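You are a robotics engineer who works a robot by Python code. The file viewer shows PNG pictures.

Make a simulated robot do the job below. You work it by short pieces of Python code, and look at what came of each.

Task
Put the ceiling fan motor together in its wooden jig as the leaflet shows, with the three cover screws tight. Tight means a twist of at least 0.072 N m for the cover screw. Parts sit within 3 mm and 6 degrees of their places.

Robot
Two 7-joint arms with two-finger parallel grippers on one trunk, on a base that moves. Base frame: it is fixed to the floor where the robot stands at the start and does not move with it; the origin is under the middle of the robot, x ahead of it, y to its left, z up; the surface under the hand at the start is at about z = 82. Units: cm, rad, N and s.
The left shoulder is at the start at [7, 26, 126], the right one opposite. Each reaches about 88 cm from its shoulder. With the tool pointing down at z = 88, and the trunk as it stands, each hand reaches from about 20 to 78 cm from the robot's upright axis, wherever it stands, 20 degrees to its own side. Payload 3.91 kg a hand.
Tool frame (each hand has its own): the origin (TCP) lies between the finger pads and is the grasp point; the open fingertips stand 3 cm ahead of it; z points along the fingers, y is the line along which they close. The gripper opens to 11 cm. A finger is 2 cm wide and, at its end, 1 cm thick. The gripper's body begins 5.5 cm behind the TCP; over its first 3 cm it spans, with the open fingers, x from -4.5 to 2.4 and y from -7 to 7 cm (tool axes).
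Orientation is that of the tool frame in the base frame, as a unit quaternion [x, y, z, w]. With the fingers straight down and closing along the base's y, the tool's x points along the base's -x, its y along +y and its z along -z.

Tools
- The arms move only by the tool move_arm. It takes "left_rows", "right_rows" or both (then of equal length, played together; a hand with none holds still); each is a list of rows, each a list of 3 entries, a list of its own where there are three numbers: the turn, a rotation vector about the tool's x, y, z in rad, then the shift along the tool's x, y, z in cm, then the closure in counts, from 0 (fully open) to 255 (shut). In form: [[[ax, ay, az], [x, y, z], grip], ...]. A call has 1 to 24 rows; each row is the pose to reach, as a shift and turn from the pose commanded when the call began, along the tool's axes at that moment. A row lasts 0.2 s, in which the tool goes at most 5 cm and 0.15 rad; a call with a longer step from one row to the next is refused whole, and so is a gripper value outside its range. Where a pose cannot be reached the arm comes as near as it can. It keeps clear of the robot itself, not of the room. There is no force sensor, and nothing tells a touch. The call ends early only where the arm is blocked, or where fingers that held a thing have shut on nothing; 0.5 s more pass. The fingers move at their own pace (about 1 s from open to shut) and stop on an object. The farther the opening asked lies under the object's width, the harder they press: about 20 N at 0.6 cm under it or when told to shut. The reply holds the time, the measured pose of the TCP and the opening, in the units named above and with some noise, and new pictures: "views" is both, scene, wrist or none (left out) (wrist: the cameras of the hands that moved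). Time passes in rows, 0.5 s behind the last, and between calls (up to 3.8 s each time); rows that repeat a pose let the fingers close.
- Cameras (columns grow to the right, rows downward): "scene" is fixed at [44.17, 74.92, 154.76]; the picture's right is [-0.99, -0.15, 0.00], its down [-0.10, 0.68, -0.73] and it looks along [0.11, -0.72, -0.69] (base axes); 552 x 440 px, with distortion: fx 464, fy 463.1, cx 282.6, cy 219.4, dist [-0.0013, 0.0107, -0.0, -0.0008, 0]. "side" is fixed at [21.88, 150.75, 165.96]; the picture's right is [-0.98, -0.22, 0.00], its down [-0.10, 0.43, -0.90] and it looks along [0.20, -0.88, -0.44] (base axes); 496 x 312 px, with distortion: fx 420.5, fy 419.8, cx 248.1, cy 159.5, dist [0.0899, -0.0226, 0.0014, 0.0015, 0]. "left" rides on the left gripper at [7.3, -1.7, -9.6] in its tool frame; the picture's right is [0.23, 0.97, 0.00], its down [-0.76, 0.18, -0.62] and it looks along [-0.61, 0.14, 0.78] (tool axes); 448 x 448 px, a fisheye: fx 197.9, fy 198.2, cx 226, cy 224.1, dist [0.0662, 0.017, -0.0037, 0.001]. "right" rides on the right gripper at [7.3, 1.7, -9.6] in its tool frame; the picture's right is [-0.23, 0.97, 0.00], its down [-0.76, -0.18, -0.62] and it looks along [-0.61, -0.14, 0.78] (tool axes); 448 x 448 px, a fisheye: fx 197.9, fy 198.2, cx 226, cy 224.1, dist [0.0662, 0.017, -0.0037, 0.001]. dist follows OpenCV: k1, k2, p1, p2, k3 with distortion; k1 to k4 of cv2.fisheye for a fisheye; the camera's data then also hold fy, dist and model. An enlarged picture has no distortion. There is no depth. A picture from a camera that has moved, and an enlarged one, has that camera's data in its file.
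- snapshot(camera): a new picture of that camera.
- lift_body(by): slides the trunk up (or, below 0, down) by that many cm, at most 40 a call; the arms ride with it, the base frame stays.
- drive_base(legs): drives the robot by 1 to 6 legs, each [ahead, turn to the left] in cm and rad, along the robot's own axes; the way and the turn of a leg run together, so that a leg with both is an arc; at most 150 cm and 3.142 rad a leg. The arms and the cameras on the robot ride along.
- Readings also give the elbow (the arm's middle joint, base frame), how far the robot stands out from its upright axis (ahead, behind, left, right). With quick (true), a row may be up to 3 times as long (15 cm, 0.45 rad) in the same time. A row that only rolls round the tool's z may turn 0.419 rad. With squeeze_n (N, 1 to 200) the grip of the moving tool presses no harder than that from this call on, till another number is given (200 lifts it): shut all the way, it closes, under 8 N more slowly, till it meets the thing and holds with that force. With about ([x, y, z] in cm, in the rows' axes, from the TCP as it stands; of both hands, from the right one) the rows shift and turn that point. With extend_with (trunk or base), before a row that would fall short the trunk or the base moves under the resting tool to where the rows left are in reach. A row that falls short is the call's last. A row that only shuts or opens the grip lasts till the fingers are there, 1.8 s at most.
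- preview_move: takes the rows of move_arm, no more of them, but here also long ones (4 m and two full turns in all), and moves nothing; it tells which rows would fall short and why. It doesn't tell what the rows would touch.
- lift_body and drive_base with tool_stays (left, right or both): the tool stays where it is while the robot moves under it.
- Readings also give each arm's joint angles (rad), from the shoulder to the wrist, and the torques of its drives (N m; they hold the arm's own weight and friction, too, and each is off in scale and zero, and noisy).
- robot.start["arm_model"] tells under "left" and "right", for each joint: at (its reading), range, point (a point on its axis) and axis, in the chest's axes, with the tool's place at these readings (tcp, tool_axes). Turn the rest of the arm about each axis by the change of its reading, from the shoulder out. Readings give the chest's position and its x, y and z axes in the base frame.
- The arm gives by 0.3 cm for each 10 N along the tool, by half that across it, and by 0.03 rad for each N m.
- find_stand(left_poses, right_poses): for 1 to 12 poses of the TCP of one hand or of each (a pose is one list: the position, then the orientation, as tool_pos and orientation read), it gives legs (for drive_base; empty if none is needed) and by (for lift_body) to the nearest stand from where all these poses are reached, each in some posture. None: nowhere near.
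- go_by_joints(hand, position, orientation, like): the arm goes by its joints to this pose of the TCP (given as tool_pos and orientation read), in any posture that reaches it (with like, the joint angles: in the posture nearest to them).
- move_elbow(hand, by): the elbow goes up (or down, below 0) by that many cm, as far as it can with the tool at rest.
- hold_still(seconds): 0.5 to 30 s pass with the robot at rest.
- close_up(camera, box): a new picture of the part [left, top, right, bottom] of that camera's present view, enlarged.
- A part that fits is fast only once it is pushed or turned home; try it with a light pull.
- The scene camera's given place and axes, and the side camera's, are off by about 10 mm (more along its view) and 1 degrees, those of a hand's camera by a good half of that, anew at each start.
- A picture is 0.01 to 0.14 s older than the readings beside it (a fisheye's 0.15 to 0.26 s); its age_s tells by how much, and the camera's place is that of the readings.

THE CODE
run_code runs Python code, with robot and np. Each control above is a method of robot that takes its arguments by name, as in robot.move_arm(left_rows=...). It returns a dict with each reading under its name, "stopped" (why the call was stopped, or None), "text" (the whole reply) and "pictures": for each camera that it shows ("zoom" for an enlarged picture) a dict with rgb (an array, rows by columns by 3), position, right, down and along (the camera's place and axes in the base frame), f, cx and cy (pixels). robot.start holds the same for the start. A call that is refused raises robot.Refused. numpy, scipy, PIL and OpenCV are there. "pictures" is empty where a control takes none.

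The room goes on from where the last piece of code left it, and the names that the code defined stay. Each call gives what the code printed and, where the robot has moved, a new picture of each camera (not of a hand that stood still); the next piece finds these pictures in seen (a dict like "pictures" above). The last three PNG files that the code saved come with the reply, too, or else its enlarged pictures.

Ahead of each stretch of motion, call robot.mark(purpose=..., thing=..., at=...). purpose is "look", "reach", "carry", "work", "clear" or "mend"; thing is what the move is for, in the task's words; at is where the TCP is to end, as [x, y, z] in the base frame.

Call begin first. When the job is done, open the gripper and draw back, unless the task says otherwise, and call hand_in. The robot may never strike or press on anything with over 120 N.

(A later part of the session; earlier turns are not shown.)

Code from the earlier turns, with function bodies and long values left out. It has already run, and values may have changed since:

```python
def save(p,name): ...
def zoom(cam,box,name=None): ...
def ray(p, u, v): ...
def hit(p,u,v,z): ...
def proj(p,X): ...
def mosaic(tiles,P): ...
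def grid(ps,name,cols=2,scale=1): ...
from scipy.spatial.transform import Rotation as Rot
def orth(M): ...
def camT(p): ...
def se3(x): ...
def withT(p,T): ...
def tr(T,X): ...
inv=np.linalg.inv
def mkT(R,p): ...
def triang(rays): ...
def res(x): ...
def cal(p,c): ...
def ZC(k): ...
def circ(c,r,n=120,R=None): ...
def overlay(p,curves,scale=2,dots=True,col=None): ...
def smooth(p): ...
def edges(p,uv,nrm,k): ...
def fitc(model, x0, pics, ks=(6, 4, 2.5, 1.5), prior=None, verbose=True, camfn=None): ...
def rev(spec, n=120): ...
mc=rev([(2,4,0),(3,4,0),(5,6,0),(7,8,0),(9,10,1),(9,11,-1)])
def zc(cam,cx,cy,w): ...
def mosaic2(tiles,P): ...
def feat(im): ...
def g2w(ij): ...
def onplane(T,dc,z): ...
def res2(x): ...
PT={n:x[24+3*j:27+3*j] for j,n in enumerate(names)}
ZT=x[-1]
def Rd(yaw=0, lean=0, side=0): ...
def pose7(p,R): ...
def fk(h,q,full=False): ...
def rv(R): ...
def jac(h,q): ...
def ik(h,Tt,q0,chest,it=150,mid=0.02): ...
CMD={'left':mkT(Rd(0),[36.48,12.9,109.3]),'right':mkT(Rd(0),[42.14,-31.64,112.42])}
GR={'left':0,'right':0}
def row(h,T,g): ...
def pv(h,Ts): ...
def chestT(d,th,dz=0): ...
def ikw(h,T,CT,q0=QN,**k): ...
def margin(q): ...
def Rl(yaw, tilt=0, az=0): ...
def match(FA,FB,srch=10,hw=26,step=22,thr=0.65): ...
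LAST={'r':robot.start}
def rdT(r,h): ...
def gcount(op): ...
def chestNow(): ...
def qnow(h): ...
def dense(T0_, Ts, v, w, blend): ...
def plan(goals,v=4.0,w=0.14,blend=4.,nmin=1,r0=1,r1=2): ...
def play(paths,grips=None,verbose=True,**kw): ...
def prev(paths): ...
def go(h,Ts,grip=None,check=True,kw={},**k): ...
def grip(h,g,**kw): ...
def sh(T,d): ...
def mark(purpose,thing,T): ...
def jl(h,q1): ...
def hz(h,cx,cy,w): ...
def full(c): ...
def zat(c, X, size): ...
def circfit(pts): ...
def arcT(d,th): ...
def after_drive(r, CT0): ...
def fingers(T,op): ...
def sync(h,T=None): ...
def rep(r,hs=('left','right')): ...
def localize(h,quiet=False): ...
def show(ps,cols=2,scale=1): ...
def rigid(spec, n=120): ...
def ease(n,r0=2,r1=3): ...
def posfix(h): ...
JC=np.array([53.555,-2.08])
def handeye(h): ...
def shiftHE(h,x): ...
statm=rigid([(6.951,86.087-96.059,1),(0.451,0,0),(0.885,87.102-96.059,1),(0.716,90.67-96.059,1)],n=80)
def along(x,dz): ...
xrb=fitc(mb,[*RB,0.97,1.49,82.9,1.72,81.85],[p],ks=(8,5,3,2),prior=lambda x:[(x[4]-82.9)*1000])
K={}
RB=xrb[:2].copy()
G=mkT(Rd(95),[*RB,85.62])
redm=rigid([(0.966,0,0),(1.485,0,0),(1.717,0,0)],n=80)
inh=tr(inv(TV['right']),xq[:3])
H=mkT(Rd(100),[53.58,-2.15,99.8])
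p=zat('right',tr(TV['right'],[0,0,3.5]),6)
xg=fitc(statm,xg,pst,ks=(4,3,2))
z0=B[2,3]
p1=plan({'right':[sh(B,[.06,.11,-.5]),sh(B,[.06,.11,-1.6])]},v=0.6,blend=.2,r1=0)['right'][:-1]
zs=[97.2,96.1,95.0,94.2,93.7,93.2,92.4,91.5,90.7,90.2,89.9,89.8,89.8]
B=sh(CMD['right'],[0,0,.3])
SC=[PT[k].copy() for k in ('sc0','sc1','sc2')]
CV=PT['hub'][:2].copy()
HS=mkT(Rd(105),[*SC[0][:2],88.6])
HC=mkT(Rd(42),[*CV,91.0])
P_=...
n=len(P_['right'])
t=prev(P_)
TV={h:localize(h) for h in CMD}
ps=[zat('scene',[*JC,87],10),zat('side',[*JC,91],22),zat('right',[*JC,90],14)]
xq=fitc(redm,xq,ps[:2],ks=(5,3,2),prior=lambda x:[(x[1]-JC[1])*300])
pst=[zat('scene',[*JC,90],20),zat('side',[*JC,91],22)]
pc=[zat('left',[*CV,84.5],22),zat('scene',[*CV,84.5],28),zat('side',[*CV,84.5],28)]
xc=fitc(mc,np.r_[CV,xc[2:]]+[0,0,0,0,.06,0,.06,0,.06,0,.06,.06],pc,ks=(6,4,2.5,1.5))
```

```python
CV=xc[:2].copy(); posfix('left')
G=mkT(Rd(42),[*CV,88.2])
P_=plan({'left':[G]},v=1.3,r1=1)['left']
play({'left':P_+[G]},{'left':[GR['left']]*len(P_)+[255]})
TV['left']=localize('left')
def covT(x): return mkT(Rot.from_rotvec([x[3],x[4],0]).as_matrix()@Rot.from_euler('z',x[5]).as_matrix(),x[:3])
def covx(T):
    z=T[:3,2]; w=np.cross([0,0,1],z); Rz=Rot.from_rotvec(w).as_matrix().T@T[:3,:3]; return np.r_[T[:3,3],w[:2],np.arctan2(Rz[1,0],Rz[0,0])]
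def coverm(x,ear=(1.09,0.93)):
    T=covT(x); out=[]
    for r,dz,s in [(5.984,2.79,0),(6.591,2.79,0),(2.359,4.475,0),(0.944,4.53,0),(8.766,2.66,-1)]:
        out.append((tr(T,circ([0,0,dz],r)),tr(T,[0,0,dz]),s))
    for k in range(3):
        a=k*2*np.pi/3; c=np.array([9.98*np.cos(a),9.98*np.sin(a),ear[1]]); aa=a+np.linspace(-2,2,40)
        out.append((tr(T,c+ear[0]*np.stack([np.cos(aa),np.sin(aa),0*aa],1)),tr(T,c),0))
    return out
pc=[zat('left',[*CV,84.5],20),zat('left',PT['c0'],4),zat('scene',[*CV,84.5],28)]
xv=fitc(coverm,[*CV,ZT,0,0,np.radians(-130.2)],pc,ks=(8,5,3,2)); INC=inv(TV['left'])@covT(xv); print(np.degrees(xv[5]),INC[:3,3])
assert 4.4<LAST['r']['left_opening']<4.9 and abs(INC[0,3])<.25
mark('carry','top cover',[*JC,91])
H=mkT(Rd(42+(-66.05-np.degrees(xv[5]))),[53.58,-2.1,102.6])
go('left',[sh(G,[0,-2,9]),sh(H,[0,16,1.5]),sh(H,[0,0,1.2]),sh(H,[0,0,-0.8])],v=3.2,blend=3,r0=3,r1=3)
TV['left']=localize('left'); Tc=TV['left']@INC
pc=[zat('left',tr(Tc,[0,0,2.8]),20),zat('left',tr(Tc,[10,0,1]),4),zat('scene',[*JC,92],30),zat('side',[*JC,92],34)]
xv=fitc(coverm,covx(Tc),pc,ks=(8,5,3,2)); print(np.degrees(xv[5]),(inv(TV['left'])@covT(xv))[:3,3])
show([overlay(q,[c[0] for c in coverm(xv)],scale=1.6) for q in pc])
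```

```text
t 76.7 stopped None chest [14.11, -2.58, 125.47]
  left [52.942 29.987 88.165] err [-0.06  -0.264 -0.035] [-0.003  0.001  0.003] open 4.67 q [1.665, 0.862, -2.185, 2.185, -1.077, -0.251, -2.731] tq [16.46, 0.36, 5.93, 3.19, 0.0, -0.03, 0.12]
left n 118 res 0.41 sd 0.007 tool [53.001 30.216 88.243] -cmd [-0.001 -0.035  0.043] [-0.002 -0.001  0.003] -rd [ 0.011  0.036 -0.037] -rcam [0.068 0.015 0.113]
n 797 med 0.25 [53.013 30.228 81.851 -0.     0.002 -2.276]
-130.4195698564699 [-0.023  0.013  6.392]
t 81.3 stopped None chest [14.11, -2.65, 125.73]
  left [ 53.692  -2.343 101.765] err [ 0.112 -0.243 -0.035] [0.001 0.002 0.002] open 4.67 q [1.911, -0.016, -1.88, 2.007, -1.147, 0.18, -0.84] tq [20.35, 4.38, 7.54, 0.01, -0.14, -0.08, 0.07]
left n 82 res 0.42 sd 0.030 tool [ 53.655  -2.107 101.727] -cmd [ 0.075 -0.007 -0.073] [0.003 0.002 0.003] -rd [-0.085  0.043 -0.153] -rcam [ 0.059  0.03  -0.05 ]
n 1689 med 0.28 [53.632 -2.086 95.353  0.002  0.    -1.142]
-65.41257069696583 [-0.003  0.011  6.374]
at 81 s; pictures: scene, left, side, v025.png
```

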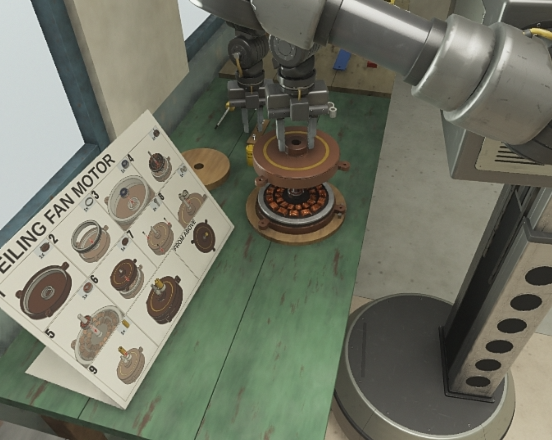

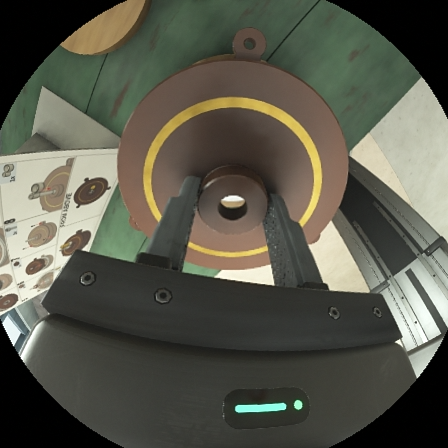

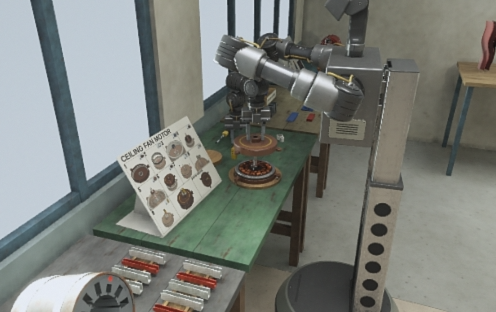

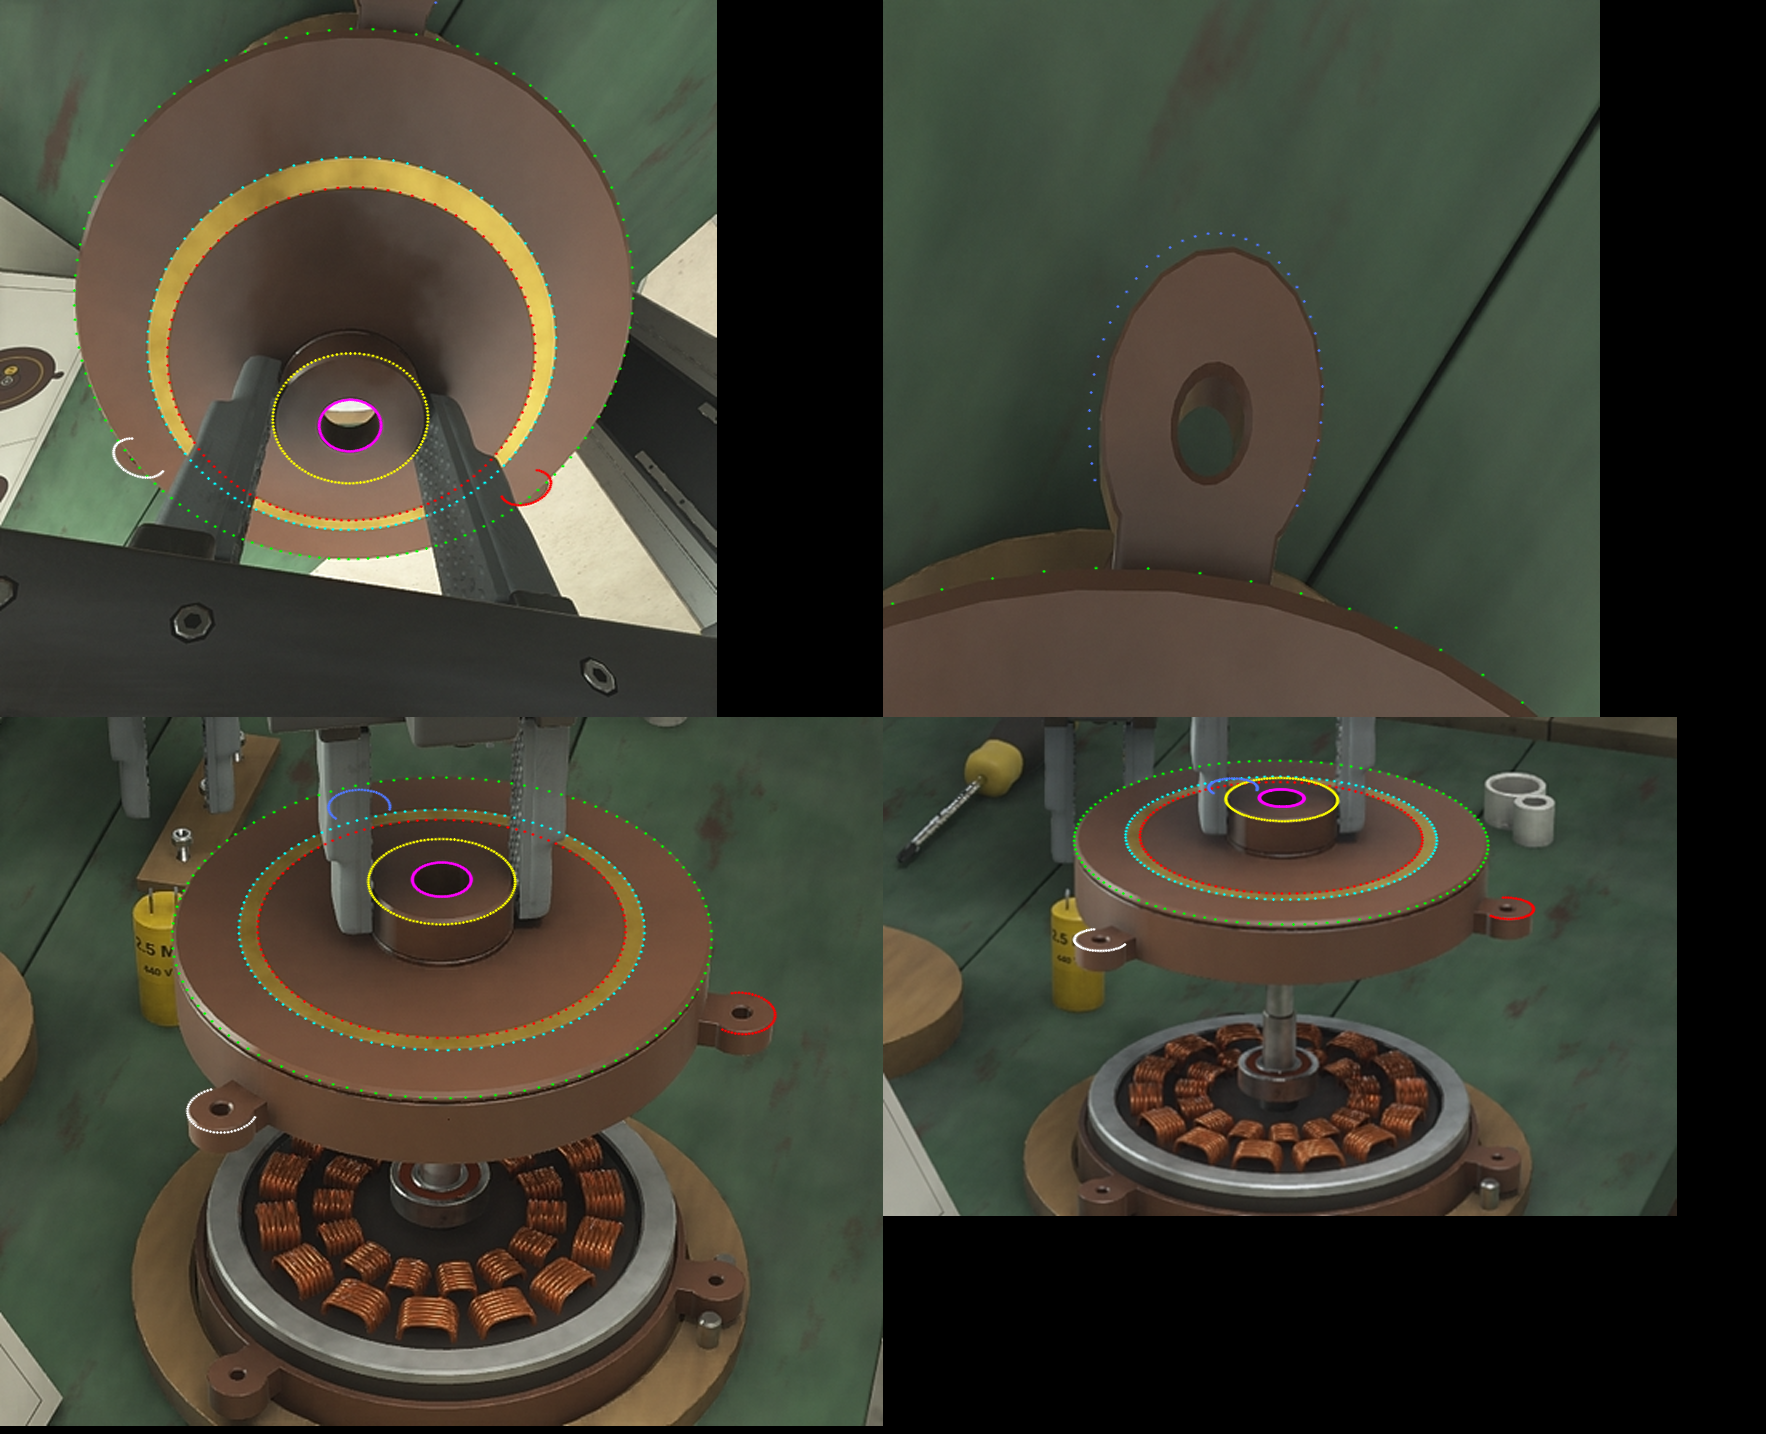

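```python
xv2=fitc(lambda x:coverm(x[:6],ear=(x[6],0.93)),np.r_[xv[:5],np.radians(-65.8),1.02],pc,ks=(6,4,3,2)); print(np.degrees(xv2[5]))
ER=xv2[6]; INC=inv(TV['left'])@covT(xv2[:6])
def turnz(T,deg):
    T=T.copy(); T[:3,:3]=Rot.from_euler('z',deg,degrees=True).as_matrix()@T[:3,:3]; return T
posfix('left'); dy=-66.05-np.degrees(xv2[5]); assert abs(dy)<1
B=turnz(sh(CMD['left'],[*(JC-xv2[:2]),0]),dy)
go('left',[sh(B,[0,0,-1]),sh(B,[0,0,86.35-xv2[2]])],v=1.2,blend=.4,r0=1,r1=2)
TV['left']=localize('left'); Tc=TV['left']@INC
pc=[zat('left',tr(Tc,[0,0,2.8]),20),zat('left',tr(Tc,[10,0,0]),4),zat('scene',[*JC,86],28),zat('side',[*JC,86],30),zat('scene',PT['e0']+[0,0,1],6),zat('scene',PT['e2']+[0,0,1],6)]
xv=fitc(lambda x:coverm(x,ear=(ER,.93)),covx(Tc),pc,ks=(6,4,3,2)); print(np.degrees(xv[5]),(inv(TV['left'])@covT(xv))[:3,3])
low=[circ(PT[k],r_,40) for k in ('e0','e1','e2') for r_ in (0.3,ER)]
show([overlay(q,[c[0] for c in coverm(xv,ear=(ER,.93))]+low,scale=1.8) for q in (pc[1],pc[2],pc[4],pc[5])])
```

```text
n 1721 med 0.28 [53.62  -2.081 95.356  0.003  0.003 -1.148  1.005]
-65.76098665318334
t 83.6 stopped None chest [14.13, -2.79, 125.54]
  left [53.717 -2.32  92.732] err [ 0.127 -0.214  0.011] [0.001 0.002 0.009] open 4.67 q [1.737, -0.061, -2.016, 1.93, -1.089, 0.003, -0.894] tq [21.81, 2.51, 7.91, 1.83, 0.0, 0.05, 0.14]
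left n 123 res 0.40 sd 0.009 tool [53.691 -2.087 92.758] -cmd [0.101 0.019 0.036] [0.003 0.    0.009] -rd [ 0.001  0.033 -0.162] -rcam [ 0.085  0.036 -0.   ]
n 1635 med 0.32 [53.686 -2.055 86.388  0.004  0.001 -1.15 ]
-65.87065688682605 [-0.015 -0.001  6.37 ]
at 84 s; pictures: scene, left, side, v026.png
```

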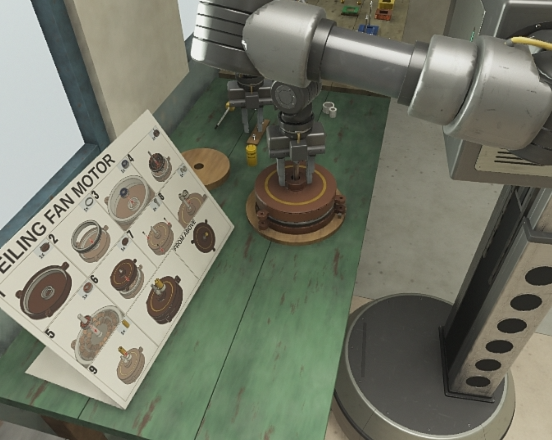

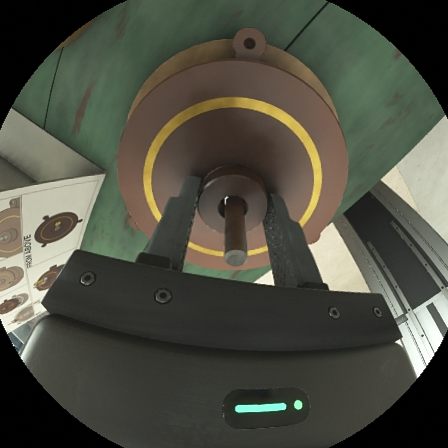

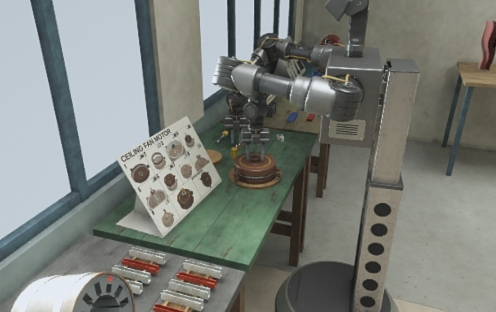

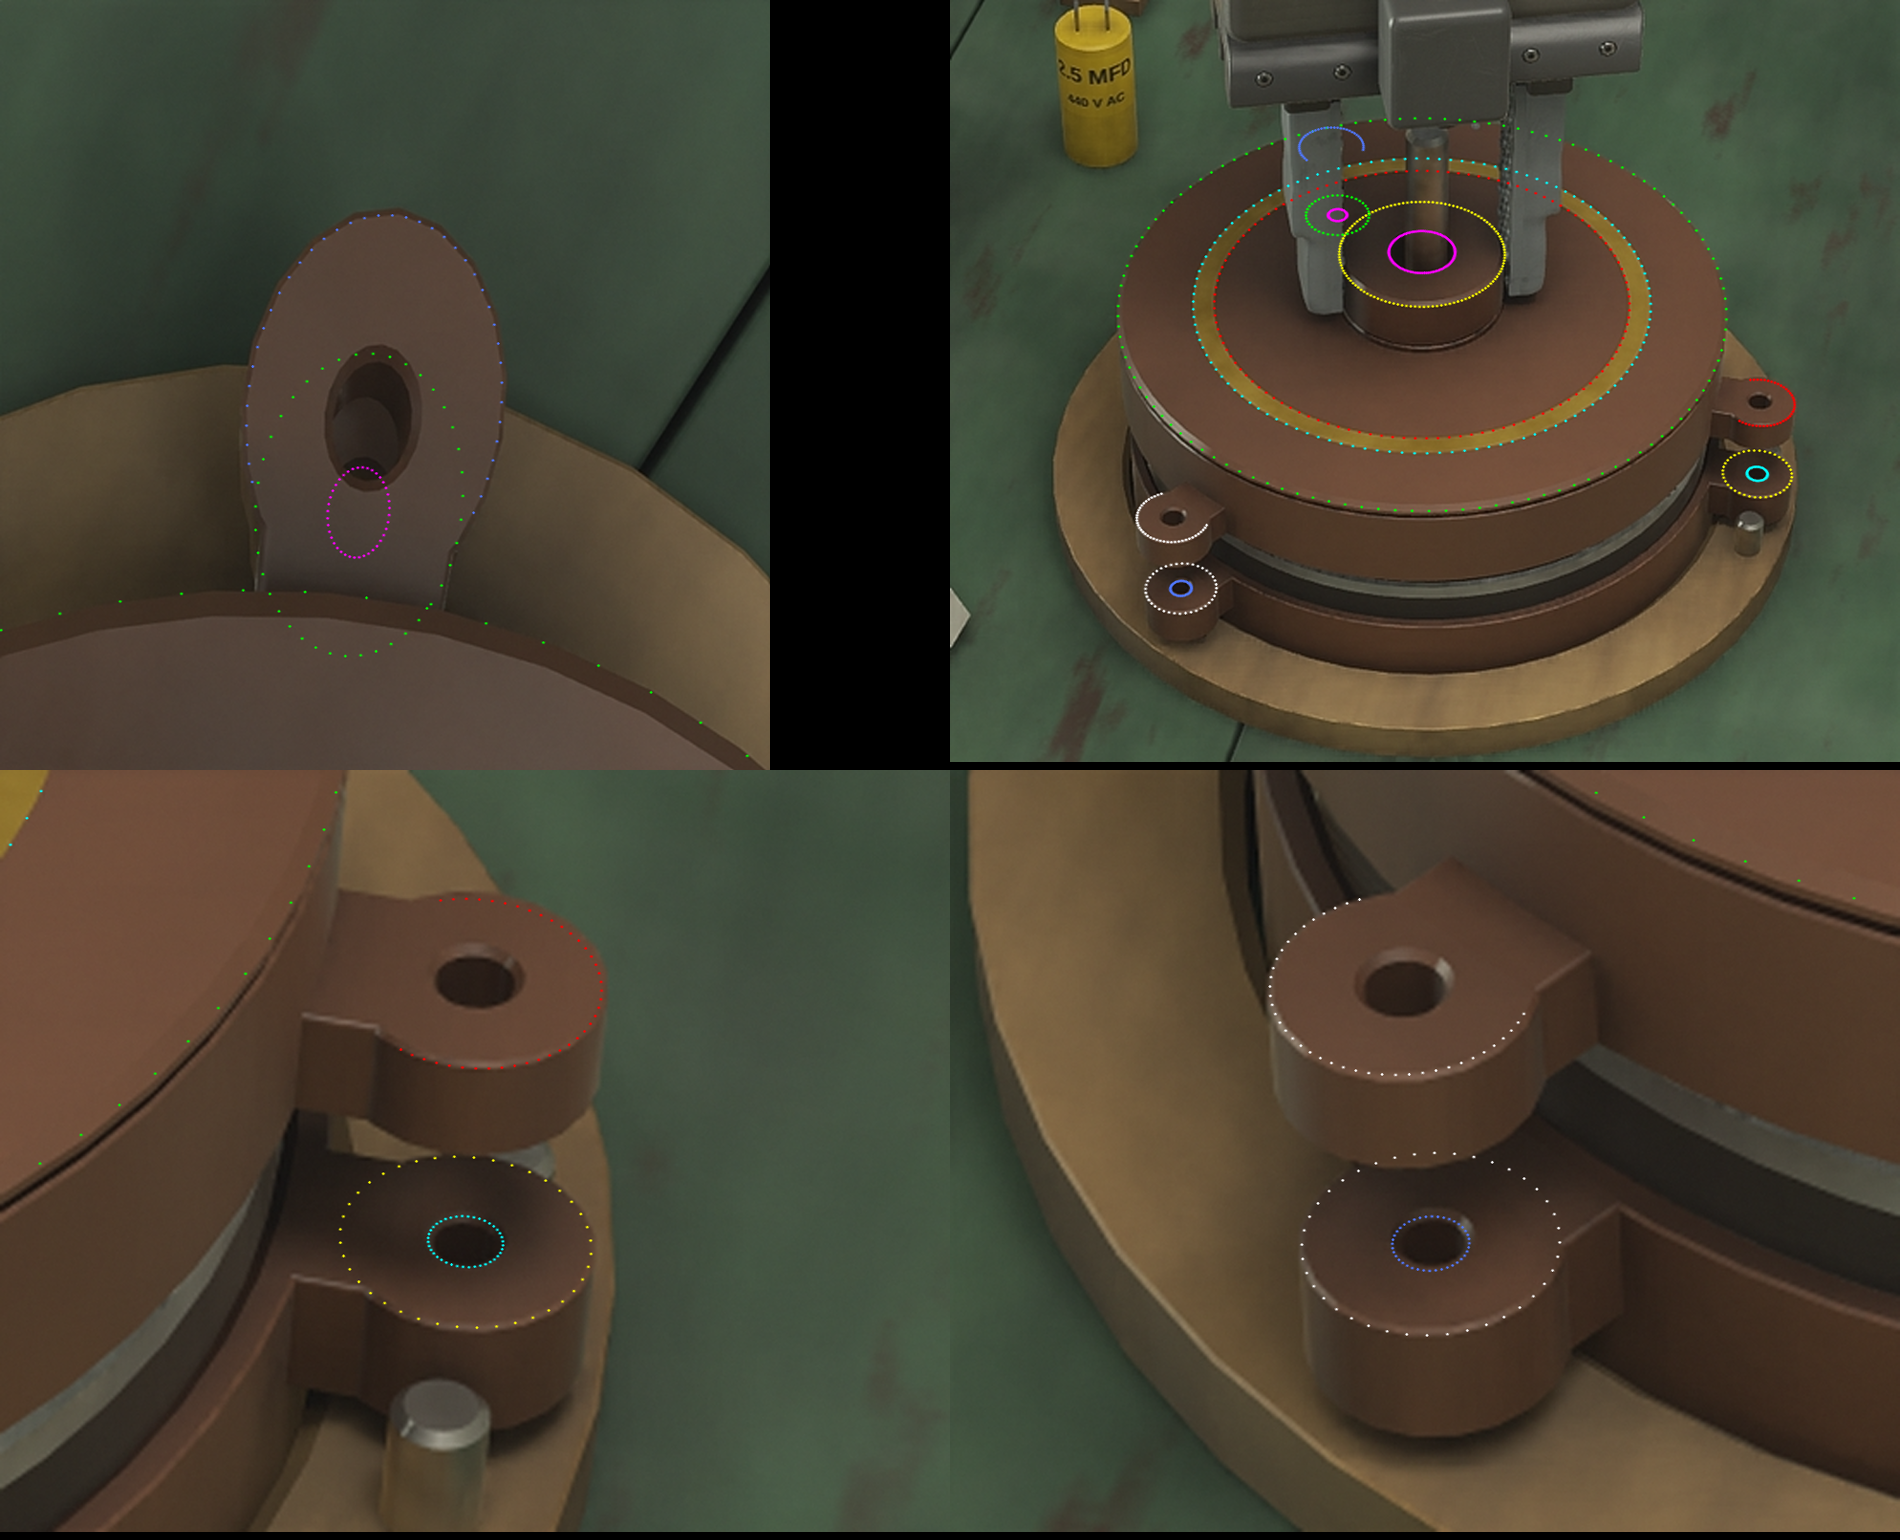

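```python
posfix('left'); B=turnz(sh(CMD['left'],[-0.135,-0.015,0]),-0.08)
go('left',[sh(B,[0,0,-.3]),sh(B,[0,0,-2.2])],v=0.4,blend=.15,r1=1)
TV['left']=localize('left'); Tc=TV['left']@INC
pc=[zat('left',tr(Tc,[0,0,2.8]),20),zat('left',tr(Tc,[10,0,0.5]),3),zat('scene',[*JC,86],28),zat('side',[*JC,86],30),zat('scene',PT['e0']+[0,0,.3],6),zat('scene',PT['e2']+[0,0,.3],6)]
xv=fitc(lambda x:coverm(x,ear=(ER,.93)),covx(Tc),pc,ks=(6,4,3,2)); print(np.degrees(xv[5]),(inv(TV['left'])@covT(xv))[:3,3])
def bright(p,g=0.6): return (255*(p['rgb']/255.)**g).astype(np.uint8)
show([bright(pc[1]),pc[2],pc[4],pc[5]],scale=1.8)
```

```text
t 85.4 stopped None chest [14.08, -2.74, 125.58]
  left [53.708 -2.292 90.968] err [ 0.152 -0.189  0.411] [ 0.002 -0.001 -0.001] open 4.67 q [1.698, -0.07, -2.04, 1.909, -1.08, -0.031, -0.916] tq [16.71, 1.05, 5.83, 2.44, 0.52, 0.05, 0.18]
left n 111 res 0.39 sd 0.010 tool [53.499 -2.126 91.031] -cmd [-0.057 -0.024  0.474] [ 0.003 -0.001 -0.   ] -rd [-0.081 -0.016 -0.089] -rcam [ 0.023  0.028 -0.023]
n 1621 med 0.3 [53.497 -2.109 84.634 -0.001 -0.002 -1.159]
-66.38822644127629 [-0.002  0.008  6.397]
at 85 s; pictures: scene, left, side, v027.png
```

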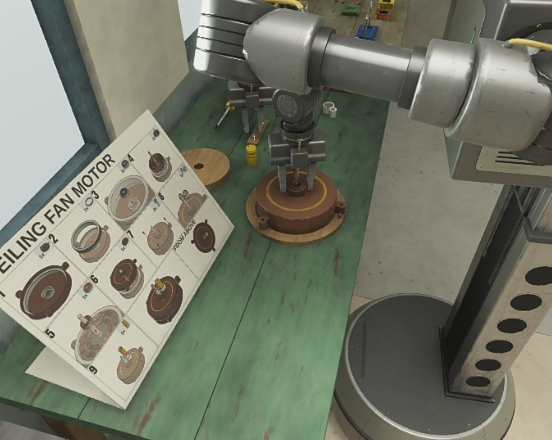

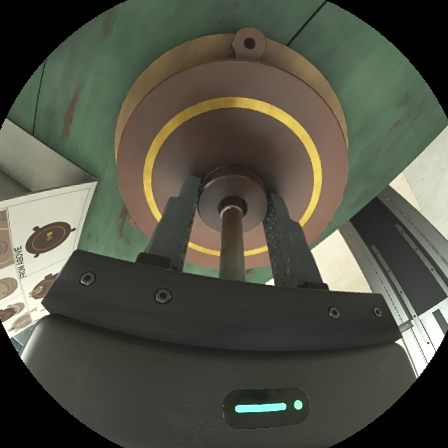

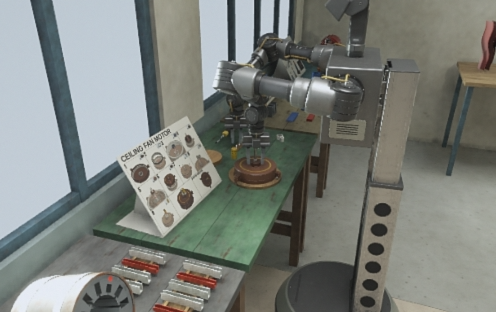

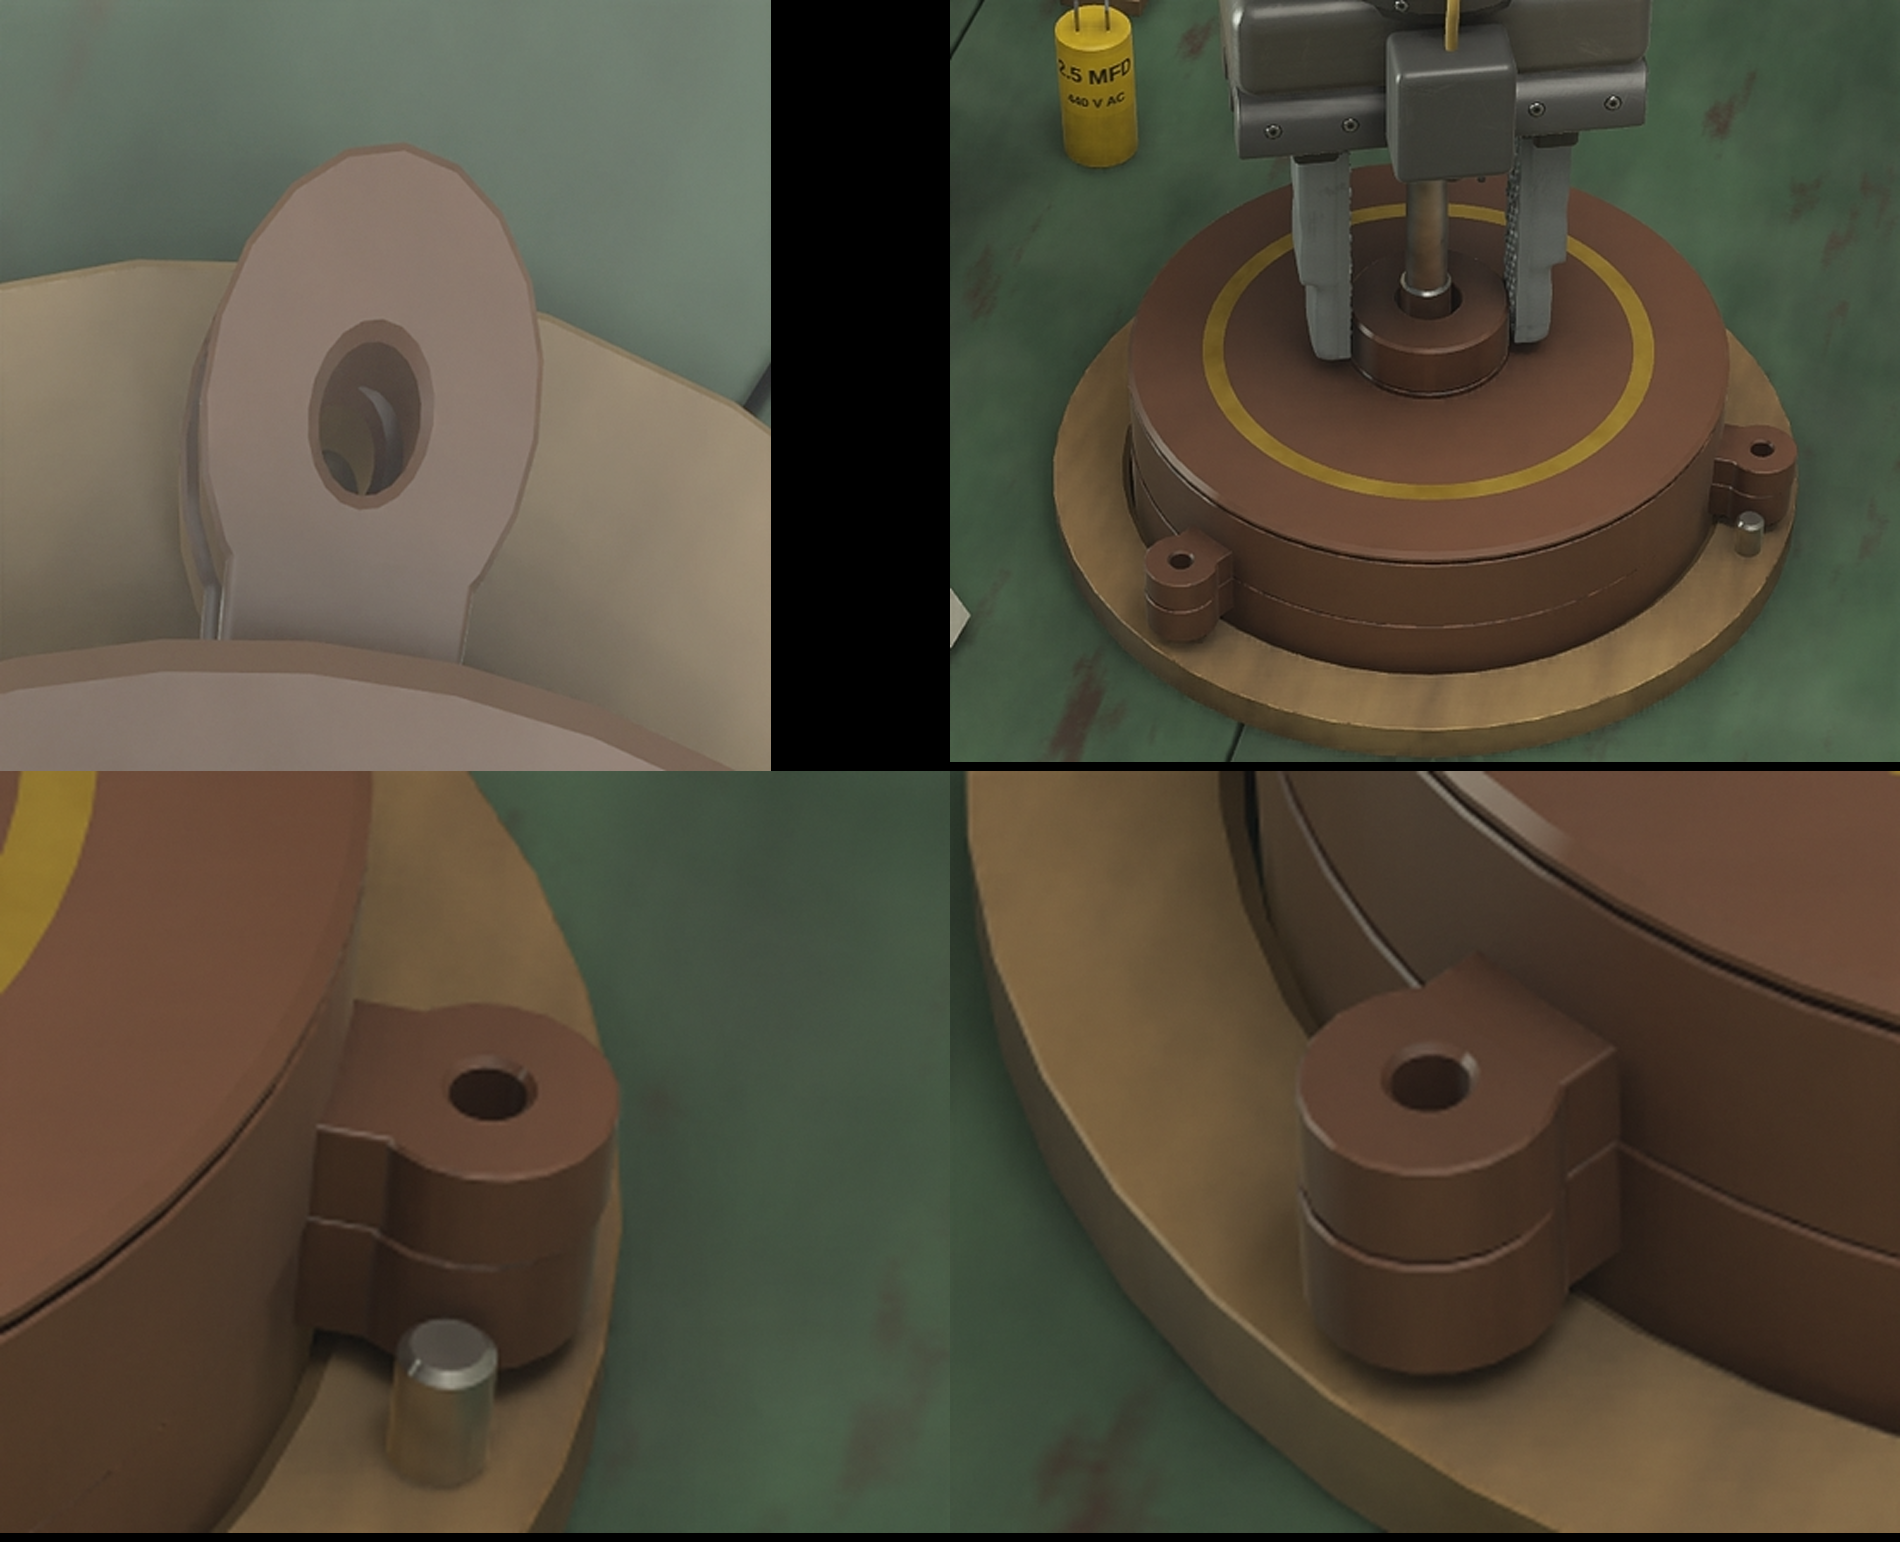

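```python
mark('work','top cover',[*JC,91])
def covlook():
    global xv,pc
    TV['left']=localize('left'); Tc=TV['left']@INC
    pc=[zat('left',tr(Tc,[0,0,2.8]),20),zat('left',tr(Tc,[10,0,0.5]),3),zat('scene',[*JC,86],28),zat('side',[*JC,86],30),zat('scene',PT['e0']+[0,0,.3],6),zat('scene',PT['e2']+[0,0,.3],6)]
    xv=fitc(lambda x:coverm(x,ear=(ER,.93)),covx(Tc),pc,ks=(6,4,3,2)); print(np.degrees(xv[5]),(inv(TV['left'])@covT(xv))[:3,3])
    show([bright(pc[1]),pc[2],pc[4],pc[5]],scale=1.6)
B0=sh(CMD['left'],[0,0,0.42]); B=turnz(sh(B0,[0.06,0.04,0]),0.42)
play({'left':[B0,B,B]}); covlook()
```

```text
t 86.1 stopped None chest [14.1, -2.77, 125.54]
  left [53.728 -2.212 90.898] err [ 0.112 -0.149 -0.079] [ 0.002 -0.001  0.002] open 4.67 q [1.698, -0.068, -2.039, 1.913, -1.08, -0.033, -0.908] tq [20.04, 2.14, 7.03, 1.91, -0.17, 0.3, 0.05]
left n 111 res 0.32 sd 0.009 tool [53.489 -2.107 91.033] -cmd [-0.127 -0.044  0.055] [ 0.002 -0.001 -0.005] -rd [-0.111 -0.077 -0.017] -rcam [-0.027 -0.055  0.045]
n 1627 med 0.26 [53.481 -2.094 84.61  -0.003 -0.    -1.155]
-66.20229221826293 [-0.004  0.016  6.423]
at 86 s; pictures: scene, side, v028.png
```

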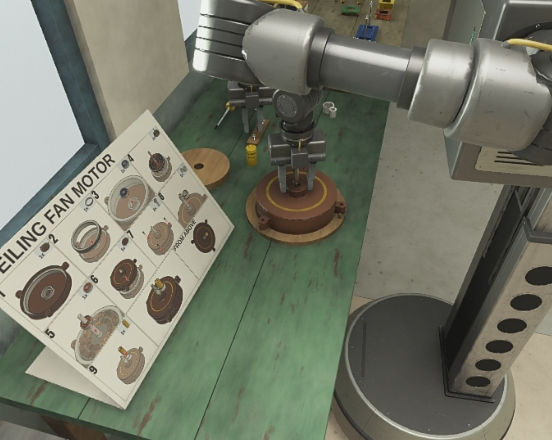

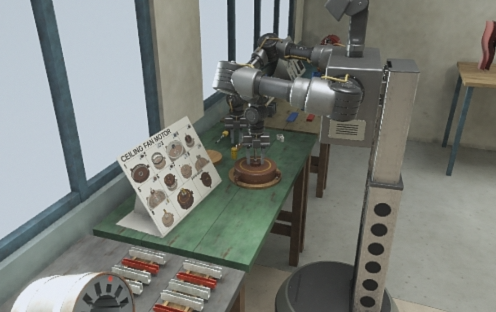

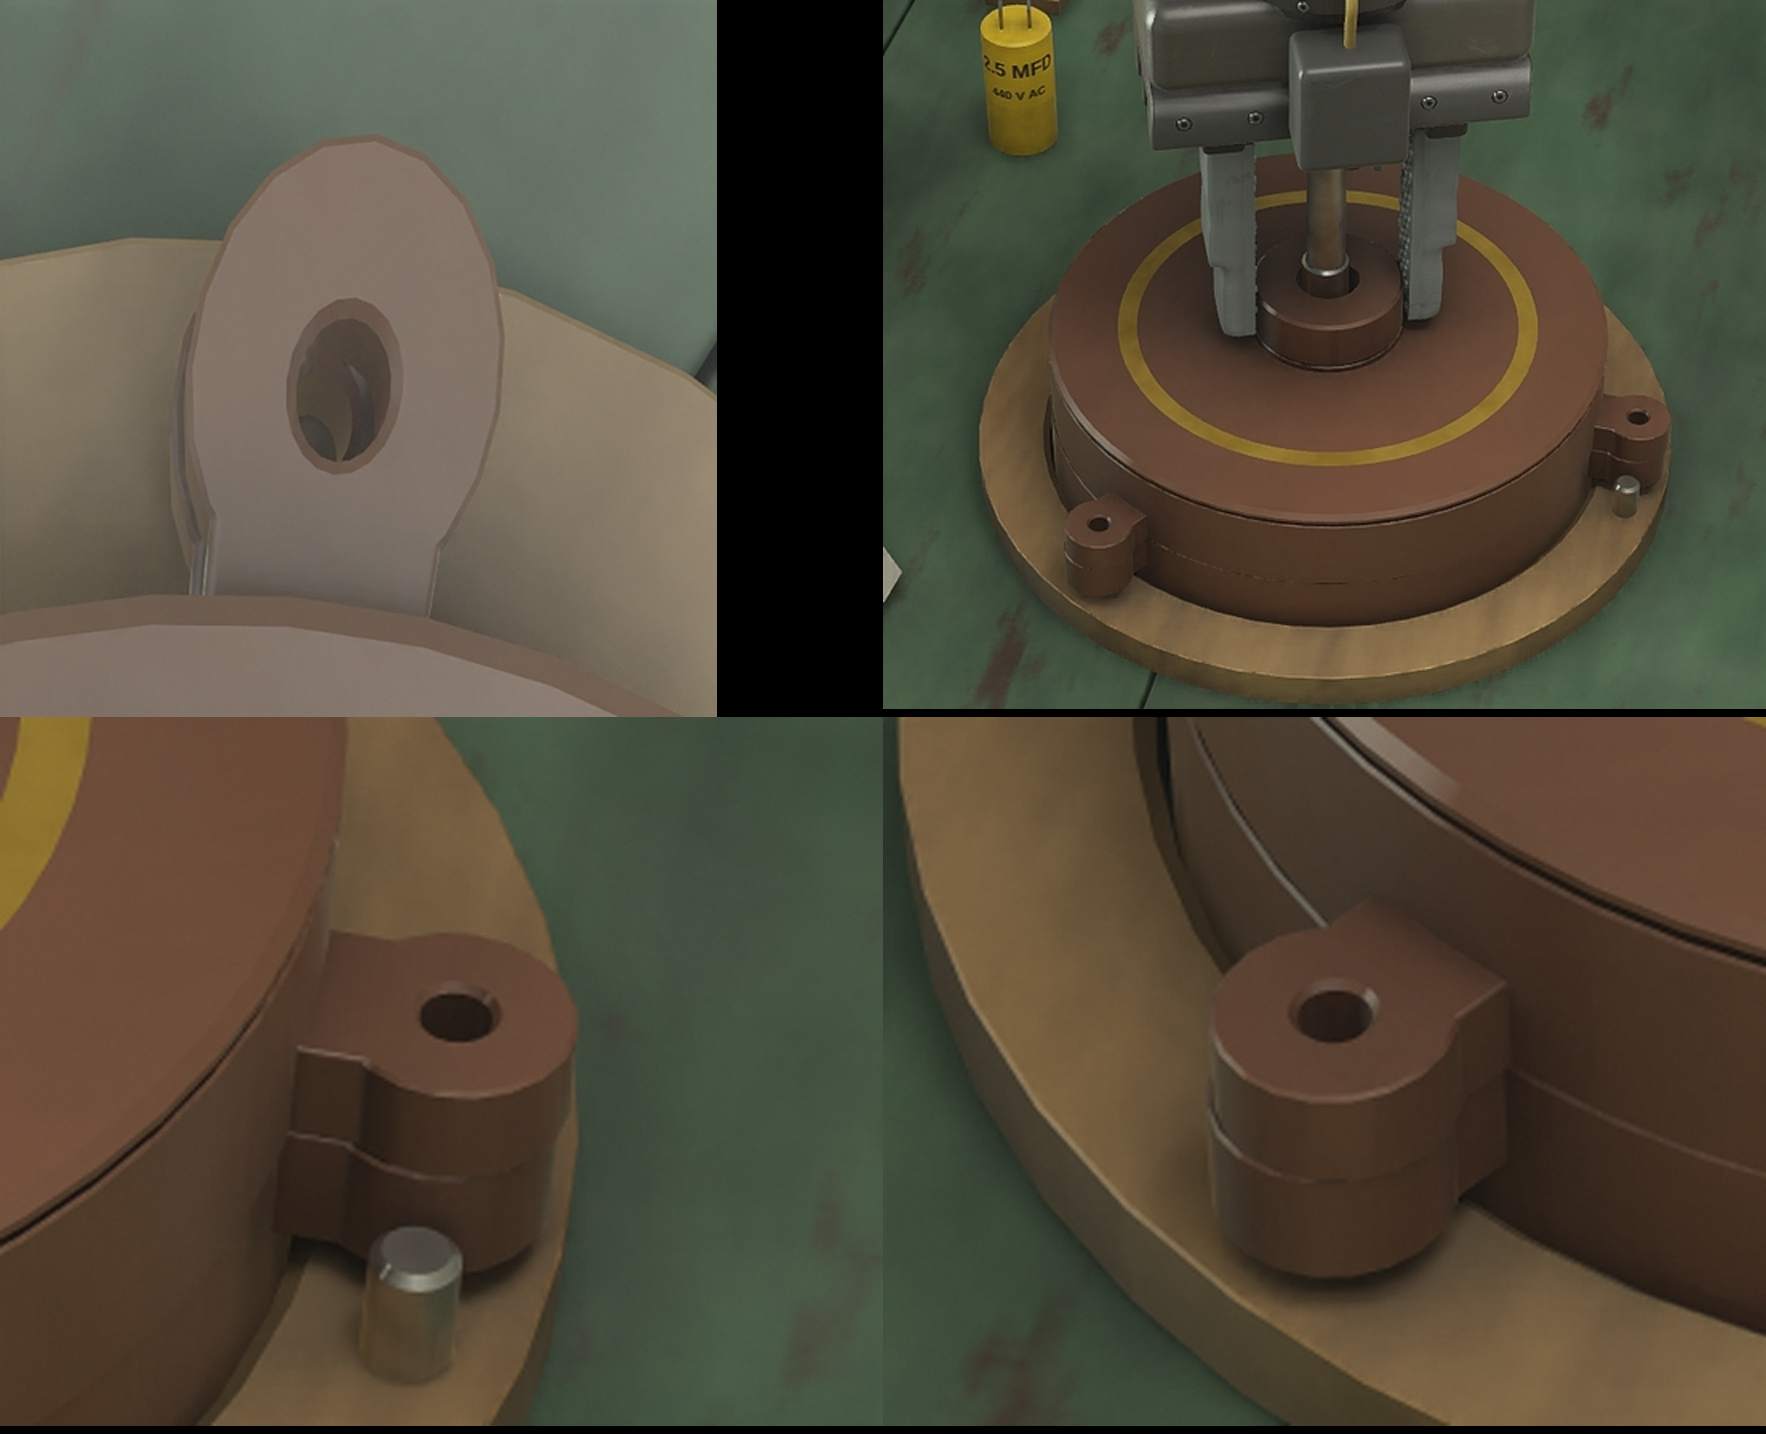

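```python
B=turnz(sh(CMD['left'],[0.0,0,0.15]),0.10)
play({'left':[B,B,sh(B,[0,0,-.1]),sh(B,[0,0,-.2]),sh(B,[0,0,-.2])]}); covlook()
```

```text
t 87.2 stopped None chest [14.13, -2.77, 125.55]
  left [53.758 -2.232 90.858] err [ 0.142 -0.169 -0.069] [ 0.002 -0.001 -0.   ] open 4.67 q [1.698, -0.066, -2.039, 1.911, -1.082, -0.031, -0.911] tq [20.79, 1.8, 7.34, 1.87, -0.06, -0.11, 0.15]
left n 115 res 0.38 sd 0.009 tool [53.572 -2.046 91.05 ] -cmd [-0.044  0.017  0.123] [ 0.002 -0.001 -0.001] -rd [-0.058  0.004  0.04 ] -rcam [ 0.087 -0.015  0.108]
n 1612 med 0.3 [53.565 -2.031 84.638 -0.001 -0.003 -1.15 ]
-65.88397866376758 [-0.003  0.011  6.412]
at 87 s; pictures: scene, side, v029.png
```

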